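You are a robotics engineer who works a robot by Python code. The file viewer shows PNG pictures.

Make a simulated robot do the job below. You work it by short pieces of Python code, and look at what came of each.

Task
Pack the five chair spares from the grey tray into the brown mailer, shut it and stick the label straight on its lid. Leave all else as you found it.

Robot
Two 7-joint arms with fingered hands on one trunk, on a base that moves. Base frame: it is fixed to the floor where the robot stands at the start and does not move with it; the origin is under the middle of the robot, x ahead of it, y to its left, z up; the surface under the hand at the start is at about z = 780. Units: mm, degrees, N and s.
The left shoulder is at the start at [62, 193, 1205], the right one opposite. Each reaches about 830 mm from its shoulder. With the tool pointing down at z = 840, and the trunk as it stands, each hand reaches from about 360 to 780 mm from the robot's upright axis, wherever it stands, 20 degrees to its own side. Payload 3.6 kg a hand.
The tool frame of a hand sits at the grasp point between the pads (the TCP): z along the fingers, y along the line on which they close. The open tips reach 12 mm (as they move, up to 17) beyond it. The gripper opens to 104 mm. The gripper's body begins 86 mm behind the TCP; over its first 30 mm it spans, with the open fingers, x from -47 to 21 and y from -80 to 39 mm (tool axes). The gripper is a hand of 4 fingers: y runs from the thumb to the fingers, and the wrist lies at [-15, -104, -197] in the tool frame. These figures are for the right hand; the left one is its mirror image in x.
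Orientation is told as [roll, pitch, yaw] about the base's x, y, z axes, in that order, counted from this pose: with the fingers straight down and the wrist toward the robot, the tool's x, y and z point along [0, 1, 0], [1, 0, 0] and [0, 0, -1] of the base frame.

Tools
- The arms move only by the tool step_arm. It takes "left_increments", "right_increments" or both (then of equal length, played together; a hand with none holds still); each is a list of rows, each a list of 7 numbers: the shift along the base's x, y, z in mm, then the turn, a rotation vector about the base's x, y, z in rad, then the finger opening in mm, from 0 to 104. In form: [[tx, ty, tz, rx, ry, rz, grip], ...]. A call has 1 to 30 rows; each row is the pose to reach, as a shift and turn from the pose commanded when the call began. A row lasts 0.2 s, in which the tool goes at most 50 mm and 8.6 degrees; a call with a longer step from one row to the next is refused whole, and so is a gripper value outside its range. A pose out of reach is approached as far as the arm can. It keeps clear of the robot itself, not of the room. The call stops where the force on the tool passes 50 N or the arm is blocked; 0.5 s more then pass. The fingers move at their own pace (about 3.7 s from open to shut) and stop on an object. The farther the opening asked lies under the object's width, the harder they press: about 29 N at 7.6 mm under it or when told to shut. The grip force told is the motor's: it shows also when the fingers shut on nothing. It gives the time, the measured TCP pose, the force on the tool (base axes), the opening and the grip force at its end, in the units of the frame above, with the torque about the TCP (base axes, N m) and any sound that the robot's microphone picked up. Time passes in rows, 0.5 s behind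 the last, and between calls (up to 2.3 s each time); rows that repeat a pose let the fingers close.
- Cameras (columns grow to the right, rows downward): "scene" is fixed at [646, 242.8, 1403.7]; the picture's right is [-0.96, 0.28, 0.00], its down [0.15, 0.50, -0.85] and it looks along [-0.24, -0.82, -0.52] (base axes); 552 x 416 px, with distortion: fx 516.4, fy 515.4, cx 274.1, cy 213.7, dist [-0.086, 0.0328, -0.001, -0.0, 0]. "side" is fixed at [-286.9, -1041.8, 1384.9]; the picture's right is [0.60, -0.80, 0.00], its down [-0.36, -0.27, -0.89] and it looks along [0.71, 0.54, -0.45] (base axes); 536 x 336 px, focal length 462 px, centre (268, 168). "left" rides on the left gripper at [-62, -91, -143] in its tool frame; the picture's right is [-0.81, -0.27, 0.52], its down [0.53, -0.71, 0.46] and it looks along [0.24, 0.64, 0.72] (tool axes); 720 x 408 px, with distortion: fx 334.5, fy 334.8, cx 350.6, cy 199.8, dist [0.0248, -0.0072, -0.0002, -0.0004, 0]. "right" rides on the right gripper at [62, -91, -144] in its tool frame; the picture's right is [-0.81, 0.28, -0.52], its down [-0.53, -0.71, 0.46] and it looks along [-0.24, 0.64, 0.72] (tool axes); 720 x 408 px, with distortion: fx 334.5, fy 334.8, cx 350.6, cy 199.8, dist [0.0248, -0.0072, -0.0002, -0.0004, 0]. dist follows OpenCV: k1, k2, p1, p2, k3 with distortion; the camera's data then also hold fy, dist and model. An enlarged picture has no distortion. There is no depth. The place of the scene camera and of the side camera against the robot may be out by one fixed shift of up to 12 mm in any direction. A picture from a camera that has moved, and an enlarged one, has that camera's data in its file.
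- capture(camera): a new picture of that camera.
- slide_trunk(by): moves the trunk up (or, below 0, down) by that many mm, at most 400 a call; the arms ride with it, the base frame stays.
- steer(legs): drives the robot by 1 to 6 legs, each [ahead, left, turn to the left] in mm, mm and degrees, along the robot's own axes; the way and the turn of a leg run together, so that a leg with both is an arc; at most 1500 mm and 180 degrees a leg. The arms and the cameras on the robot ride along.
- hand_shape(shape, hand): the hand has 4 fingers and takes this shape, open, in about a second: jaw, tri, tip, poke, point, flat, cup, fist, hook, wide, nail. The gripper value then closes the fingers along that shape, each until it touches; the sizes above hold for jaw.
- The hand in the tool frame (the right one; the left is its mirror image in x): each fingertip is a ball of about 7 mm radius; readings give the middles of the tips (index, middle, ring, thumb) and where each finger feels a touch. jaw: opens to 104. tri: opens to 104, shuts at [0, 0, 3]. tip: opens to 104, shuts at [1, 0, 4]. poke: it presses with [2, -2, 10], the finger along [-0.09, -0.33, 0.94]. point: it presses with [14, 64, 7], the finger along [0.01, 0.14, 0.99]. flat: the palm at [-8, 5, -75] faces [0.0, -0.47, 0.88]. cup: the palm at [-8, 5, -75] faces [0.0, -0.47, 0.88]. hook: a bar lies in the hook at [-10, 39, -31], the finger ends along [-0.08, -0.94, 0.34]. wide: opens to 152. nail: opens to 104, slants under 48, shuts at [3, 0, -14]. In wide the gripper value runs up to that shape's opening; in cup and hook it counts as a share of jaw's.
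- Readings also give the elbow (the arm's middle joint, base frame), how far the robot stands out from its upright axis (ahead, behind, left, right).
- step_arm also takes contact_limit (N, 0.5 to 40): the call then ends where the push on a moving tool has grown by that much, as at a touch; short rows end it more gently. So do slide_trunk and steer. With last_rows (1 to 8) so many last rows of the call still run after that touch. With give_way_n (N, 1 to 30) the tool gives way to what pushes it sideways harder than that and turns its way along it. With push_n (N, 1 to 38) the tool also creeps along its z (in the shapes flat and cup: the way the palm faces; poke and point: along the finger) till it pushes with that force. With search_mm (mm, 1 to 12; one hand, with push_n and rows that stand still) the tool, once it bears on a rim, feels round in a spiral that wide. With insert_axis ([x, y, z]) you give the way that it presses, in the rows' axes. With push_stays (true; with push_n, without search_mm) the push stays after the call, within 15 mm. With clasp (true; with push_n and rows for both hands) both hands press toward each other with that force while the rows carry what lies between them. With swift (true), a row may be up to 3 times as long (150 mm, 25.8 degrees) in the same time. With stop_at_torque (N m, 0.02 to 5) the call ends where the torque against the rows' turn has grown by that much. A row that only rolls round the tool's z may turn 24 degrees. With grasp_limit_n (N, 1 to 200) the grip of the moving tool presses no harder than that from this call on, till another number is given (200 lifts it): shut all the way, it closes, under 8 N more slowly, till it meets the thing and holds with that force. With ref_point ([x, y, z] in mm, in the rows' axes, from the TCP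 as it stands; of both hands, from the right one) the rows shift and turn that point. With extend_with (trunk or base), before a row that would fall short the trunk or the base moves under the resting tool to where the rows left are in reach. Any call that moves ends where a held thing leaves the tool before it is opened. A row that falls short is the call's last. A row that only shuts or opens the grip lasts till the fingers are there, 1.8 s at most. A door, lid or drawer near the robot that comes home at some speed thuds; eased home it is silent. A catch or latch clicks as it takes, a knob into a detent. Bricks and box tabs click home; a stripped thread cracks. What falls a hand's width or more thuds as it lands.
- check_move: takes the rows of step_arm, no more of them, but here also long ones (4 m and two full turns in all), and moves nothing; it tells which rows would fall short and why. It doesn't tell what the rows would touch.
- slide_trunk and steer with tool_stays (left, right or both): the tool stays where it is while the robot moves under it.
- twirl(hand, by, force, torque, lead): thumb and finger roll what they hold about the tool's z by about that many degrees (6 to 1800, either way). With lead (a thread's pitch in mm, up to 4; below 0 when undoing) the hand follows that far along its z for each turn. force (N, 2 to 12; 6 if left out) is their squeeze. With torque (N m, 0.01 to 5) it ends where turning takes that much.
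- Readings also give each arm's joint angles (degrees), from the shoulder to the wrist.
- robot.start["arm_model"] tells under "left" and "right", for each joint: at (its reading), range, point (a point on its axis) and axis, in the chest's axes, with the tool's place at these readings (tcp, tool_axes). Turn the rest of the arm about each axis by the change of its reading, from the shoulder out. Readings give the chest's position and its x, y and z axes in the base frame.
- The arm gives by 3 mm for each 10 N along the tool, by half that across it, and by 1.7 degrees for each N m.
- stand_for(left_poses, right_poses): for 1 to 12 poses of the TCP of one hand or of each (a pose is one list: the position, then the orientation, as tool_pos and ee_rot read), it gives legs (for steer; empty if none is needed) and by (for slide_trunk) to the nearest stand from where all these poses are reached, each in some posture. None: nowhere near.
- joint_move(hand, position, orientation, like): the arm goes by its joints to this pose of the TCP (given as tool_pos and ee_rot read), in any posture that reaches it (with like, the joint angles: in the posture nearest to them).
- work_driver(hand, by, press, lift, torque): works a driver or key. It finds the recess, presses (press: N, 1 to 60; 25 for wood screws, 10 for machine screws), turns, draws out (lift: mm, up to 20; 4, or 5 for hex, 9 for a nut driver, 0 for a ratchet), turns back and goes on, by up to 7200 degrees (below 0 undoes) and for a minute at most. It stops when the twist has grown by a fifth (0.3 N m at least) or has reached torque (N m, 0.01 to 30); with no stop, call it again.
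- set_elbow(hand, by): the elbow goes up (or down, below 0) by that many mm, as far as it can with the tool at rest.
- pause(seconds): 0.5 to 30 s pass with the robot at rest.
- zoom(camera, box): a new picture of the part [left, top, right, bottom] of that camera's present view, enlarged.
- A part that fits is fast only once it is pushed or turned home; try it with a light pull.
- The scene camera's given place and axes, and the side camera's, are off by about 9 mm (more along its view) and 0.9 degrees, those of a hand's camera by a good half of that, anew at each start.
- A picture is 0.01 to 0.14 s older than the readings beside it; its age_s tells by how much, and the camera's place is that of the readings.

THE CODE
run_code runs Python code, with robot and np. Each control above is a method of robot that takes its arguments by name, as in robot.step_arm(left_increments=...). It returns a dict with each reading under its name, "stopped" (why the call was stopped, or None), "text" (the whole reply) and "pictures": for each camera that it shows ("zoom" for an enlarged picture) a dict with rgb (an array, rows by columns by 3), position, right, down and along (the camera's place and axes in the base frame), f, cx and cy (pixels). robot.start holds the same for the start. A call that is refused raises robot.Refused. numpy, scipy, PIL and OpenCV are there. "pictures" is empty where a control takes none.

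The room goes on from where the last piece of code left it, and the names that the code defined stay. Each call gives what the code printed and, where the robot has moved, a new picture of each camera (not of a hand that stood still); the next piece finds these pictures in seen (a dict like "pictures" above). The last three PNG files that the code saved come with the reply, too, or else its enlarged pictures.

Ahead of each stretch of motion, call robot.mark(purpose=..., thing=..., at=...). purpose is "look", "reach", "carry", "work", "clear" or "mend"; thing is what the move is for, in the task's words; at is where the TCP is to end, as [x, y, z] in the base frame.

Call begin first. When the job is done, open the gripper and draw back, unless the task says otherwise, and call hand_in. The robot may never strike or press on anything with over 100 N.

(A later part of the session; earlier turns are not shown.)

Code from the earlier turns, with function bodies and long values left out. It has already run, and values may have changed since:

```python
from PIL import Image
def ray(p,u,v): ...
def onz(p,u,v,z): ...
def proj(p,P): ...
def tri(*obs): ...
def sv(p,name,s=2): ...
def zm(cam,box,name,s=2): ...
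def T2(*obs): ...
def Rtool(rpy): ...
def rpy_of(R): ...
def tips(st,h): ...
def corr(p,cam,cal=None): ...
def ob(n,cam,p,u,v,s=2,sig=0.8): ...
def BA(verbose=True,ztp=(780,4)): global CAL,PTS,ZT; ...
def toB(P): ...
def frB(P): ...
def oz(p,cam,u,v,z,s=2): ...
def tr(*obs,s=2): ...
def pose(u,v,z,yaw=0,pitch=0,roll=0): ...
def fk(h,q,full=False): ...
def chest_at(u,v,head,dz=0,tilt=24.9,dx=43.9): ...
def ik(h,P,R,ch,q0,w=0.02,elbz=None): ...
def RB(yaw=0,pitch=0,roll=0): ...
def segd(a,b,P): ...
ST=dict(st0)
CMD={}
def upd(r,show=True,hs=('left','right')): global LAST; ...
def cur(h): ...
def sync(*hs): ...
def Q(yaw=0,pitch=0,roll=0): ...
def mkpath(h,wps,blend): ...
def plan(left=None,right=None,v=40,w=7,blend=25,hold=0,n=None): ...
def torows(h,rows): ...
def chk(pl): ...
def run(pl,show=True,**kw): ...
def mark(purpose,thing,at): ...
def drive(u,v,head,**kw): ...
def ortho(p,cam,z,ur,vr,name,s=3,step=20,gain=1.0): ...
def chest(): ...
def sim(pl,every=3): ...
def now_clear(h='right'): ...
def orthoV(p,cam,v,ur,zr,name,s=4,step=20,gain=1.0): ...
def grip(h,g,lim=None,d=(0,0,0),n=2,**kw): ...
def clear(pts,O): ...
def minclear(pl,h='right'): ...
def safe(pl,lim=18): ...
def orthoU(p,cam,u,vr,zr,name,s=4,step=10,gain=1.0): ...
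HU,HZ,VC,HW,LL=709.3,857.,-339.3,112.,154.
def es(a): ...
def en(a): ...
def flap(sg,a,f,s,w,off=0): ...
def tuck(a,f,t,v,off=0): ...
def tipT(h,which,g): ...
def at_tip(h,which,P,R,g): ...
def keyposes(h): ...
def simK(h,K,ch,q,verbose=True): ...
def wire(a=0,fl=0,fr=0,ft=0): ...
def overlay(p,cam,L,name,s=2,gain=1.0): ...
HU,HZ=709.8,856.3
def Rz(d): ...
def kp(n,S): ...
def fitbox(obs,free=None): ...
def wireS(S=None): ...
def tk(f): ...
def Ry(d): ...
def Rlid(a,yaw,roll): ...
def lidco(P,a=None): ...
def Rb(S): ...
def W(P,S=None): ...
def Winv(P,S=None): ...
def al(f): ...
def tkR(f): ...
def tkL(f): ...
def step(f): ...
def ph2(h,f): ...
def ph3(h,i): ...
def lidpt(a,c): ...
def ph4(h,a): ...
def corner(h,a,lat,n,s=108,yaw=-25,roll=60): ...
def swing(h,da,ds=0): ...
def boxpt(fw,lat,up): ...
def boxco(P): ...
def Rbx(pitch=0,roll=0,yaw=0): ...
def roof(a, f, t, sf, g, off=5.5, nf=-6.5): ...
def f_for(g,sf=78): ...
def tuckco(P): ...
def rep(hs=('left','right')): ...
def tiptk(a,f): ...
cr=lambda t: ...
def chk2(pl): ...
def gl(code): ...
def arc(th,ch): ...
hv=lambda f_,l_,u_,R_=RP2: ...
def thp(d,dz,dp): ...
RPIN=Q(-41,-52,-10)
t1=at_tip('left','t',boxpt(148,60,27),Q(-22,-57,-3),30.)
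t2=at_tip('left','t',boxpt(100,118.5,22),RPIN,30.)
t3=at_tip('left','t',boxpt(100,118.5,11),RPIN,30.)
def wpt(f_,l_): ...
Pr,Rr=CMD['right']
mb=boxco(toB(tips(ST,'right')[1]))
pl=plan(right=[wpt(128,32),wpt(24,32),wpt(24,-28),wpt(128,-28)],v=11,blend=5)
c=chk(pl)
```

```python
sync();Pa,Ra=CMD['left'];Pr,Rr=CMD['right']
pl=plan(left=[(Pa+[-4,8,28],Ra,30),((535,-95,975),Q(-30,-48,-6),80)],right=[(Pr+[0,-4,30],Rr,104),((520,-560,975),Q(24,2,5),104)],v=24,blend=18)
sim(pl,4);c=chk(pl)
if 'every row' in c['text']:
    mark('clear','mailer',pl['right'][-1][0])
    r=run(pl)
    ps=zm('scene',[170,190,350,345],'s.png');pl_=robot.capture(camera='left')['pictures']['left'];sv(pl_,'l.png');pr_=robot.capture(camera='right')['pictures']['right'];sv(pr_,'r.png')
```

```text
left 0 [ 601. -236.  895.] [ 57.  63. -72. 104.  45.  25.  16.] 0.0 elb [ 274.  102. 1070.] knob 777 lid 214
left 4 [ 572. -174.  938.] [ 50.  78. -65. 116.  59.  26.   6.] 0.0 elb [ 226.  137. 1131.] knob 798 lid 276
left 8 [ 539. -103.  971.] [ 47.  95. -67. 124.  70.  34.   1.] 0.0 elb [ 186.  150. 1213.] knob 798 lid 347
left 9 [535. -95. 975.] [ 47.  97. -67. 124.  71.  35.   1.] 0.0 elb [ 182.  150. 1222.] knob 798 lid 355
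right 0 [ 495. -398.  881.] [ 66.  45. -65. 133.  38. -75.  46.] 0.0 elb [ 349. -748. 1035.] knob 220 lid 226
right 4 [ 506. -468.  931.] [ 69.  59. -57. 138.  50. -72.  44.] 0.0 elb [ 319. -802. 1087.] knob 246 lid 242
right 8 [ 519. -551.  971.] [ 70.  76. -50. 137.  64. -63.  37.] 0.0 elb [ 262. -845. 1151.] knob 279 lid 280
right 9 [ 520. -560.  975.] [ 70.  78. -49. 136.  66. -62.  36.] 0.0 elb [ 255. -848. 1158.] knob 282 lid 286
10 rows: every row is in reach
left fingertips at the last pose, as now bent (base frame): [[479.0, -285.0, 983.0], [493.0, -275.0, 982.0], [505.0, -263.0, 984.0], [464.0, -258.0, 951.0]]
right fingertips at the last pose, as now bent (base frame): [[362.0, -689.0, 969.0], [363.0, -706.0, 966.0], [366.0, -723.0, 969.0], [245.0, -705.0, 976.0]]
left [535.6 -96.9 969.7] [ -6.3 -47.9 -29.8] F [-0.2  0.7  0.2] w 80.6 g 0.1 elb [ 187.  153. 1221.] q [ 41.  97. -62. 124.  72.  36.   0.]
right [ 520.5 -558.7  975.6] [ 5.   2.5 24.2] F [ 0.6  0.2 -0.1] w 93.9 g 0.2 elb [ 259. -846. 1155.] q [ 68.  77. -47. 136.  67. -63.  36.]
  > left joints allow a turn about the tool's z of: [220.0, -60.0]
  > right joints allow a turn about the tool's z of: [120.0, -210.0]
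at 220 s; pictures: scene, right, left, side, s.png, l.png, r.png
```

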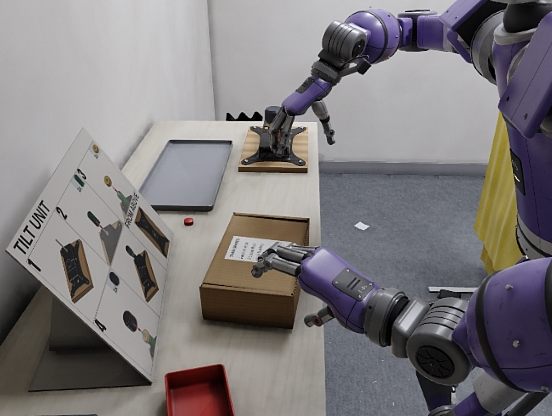

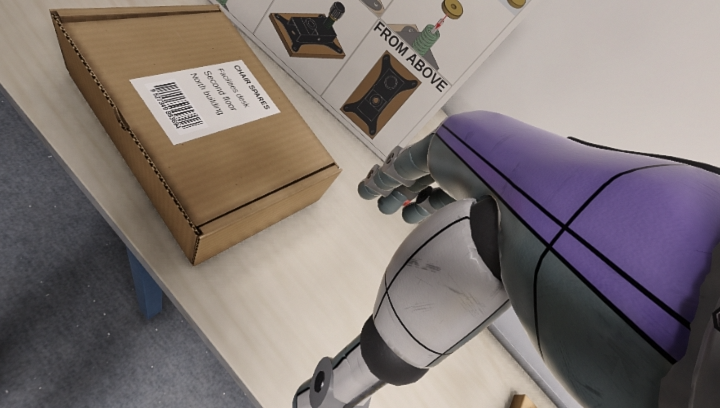

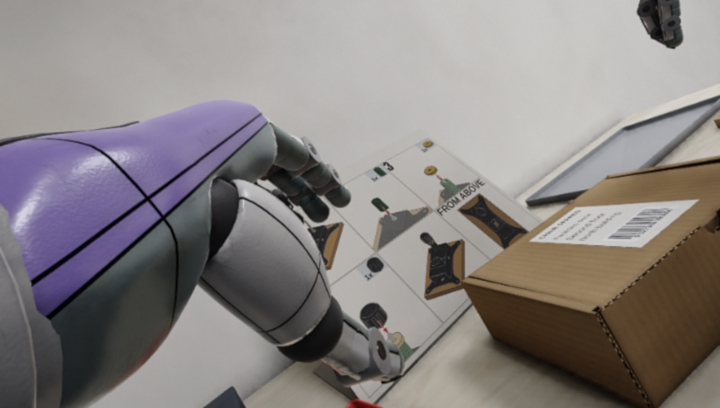

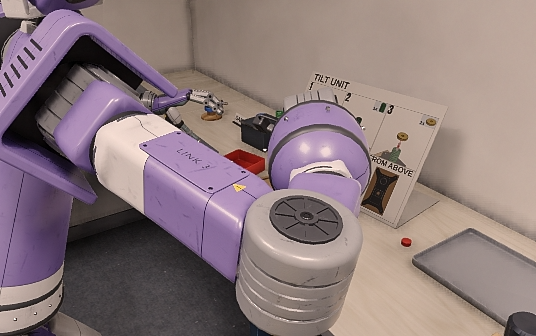

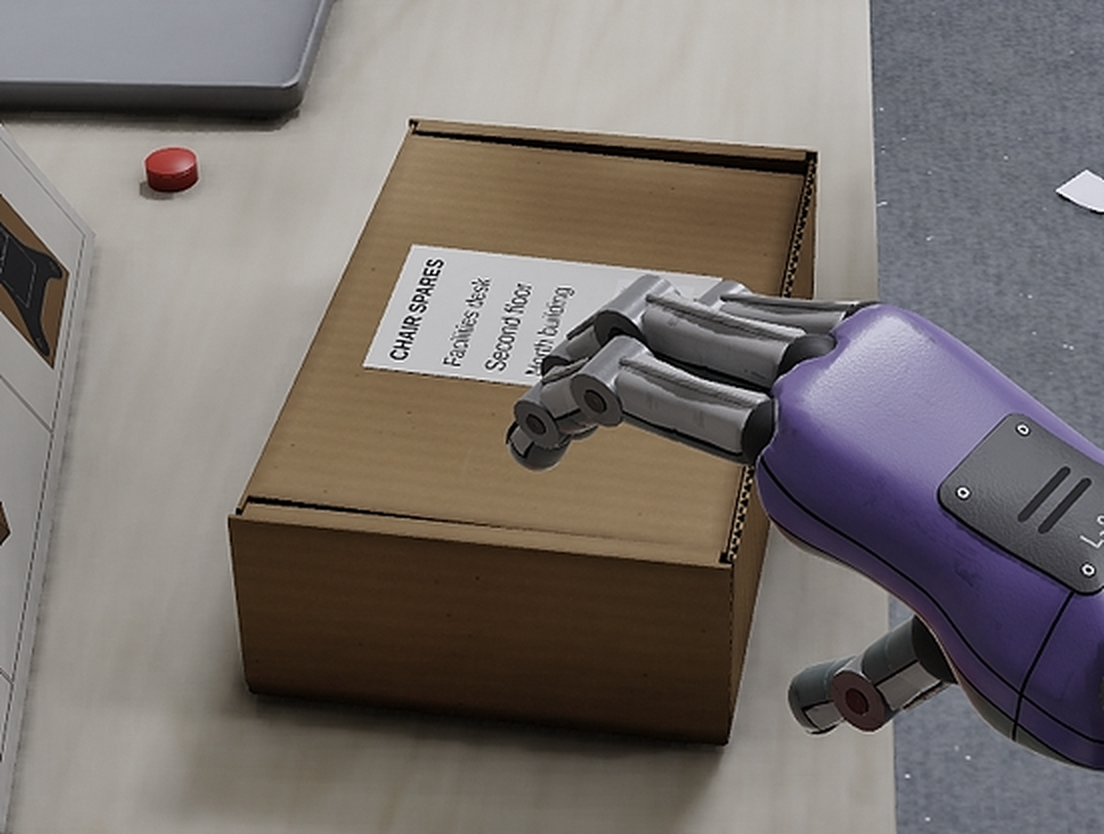

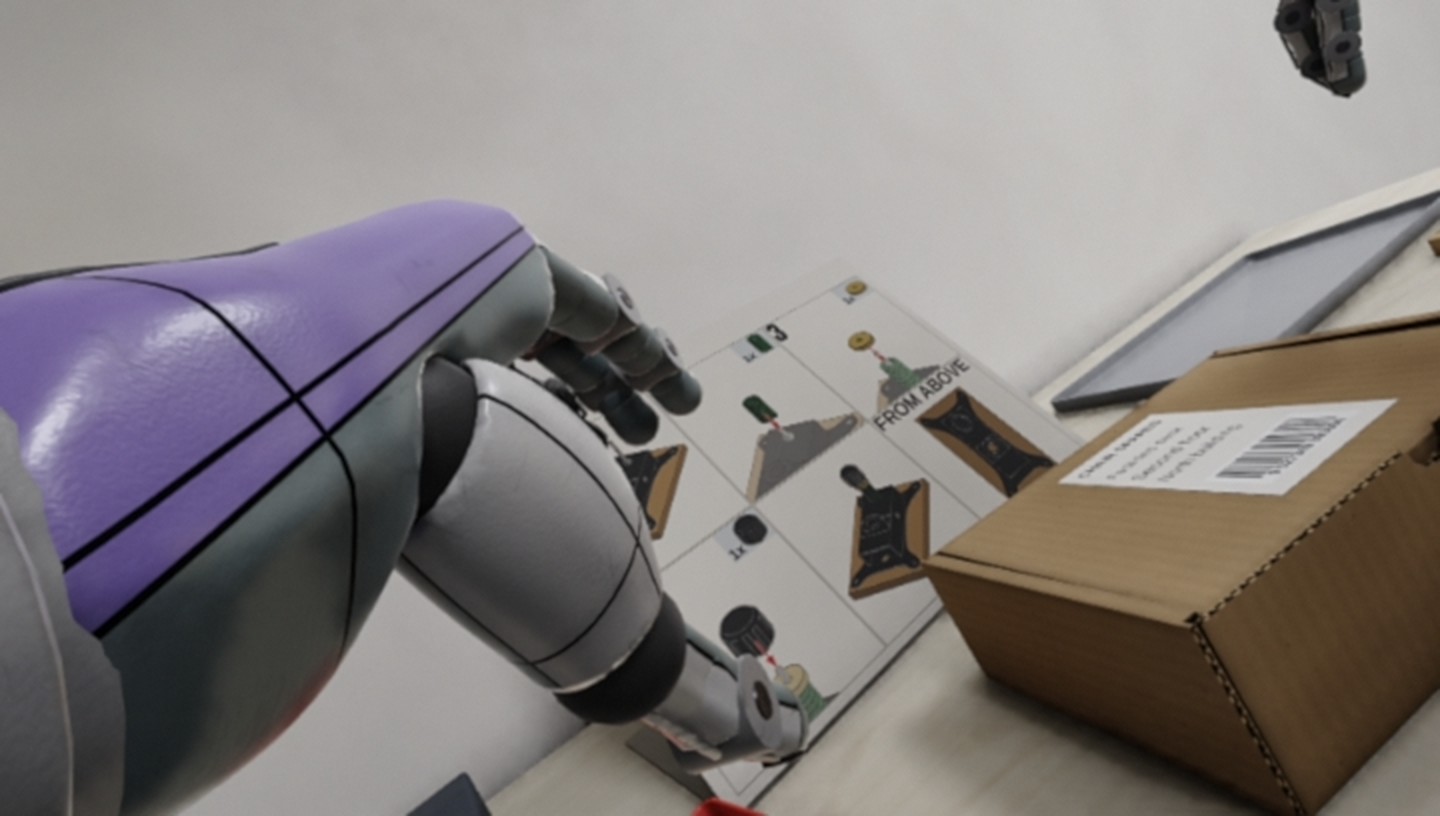

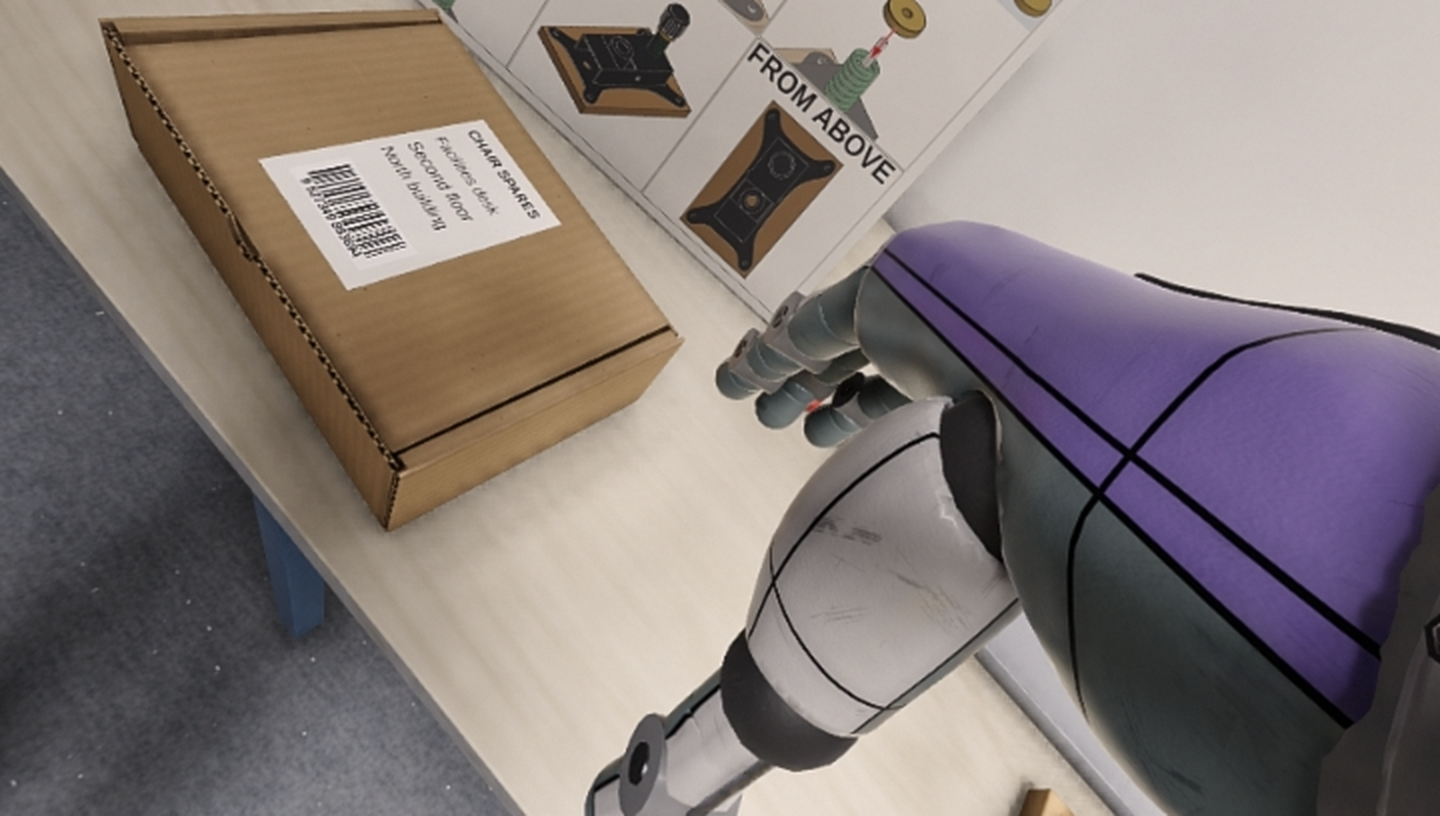

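```python
fitbox([(ps,'scene',2,dict(BLT=(228,516),BRT=(410,119),BLB=(250,692),FLT=(732,569),FLB=(727,744),FRT=(818,153)))],free=['u','v','yaw'])
Kk={n_:tr((pl_,'left',*a_),(pr_,'right',*b_)) for n_,a_,b_ in (('BL',(1058,483),(483,119)),('BR',(1151,413),(561,224)),('FL',(1283,495),(257,159)),('FR',(1397,399),(346,290)))}
Bc={k_:boxco(v_[0]) for k_,v_ in Kk.items()}
for k_ in Kk: print(k_,Bc[k_].round(1),Kk[k_][1])
d1=(Bc['FL']+Bc['FR']-Bc['BL']-Bc['BR']);d2=(Bc['FL']+Bc['BL']-Bc['FR']-Bc['BR'])
print('angle',np.degrees(np.arctan2(d1[1],d1[0])).round(2),-np.degrees(np.arctan2(d2[0],d2[1])).round(2))
print('mailer shift',(boxpt(78.4,0,0)-[HU-78.4,VC,HZ]).round(1))
ims=[]
for cam in ('scene','side'):
    ims.append(np.hstack([robot.start['pictures'][cam]['rgb'],robot.capture(camera=cam)['pictures'][cam]['rgb']]))
Image.fromarray(ims[0]).save('z1.png');Image.fromarray(ims[1]).save('z2.png')
z3=zm('right',[40,0,360,270],'z3.png',2)
```

```text
{'u': 679.5, 'v': -360.1, 'yaw': -6.3, 'a': 90, 'fl': 95.5, 'fr': 97.5, 'ft': 90, 'z': 0.0, 'rx': 0.0, 'ry': 0.0}
{'scene:BLT': 0.7, 'scene:BRT': 0.6, 'scene:BLB': 0.8, 'scene:FLT': 0.3, 'scene:FLB': 0.5, 'scene:FRT': 0.7}
BL [20.3 40.5  2.2] [0.0, 0.0]
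BR [ 20.  -36.3   3. ] [0.6, 0.6]
FL [134.6  39.7  -1.6] [0.3, 0.3]
FR [133.6 -36.4  -1.7] [0.9, 0.9]
angle -0.25 -0.47
mailer shift [-29.9 -12.2   0. ]
at 223 s; pictures: z1.png, z2.png, z3.png
```

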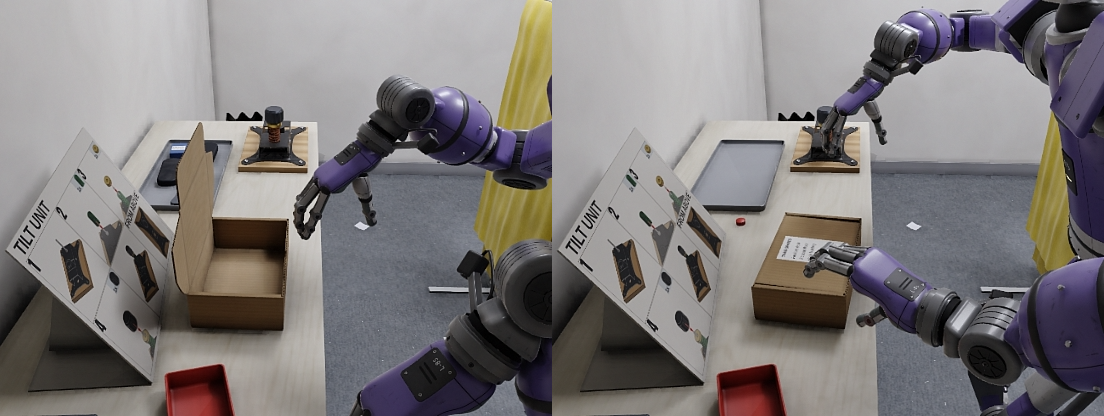

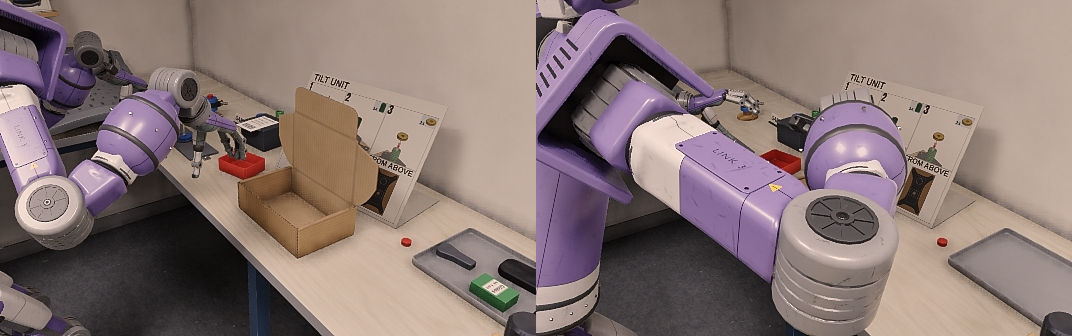

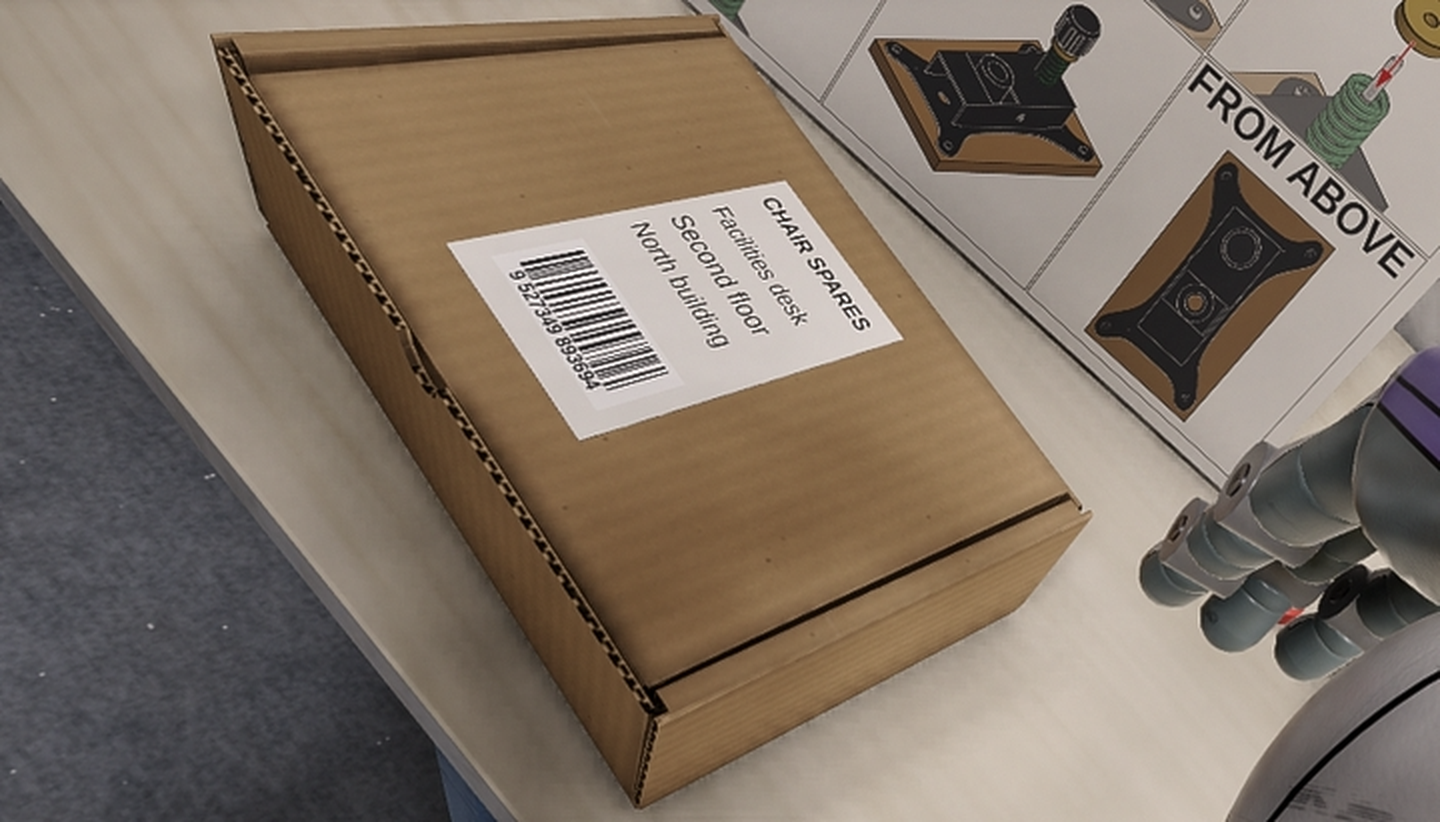

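Request:
hand_in()

```text
Handed in.
```

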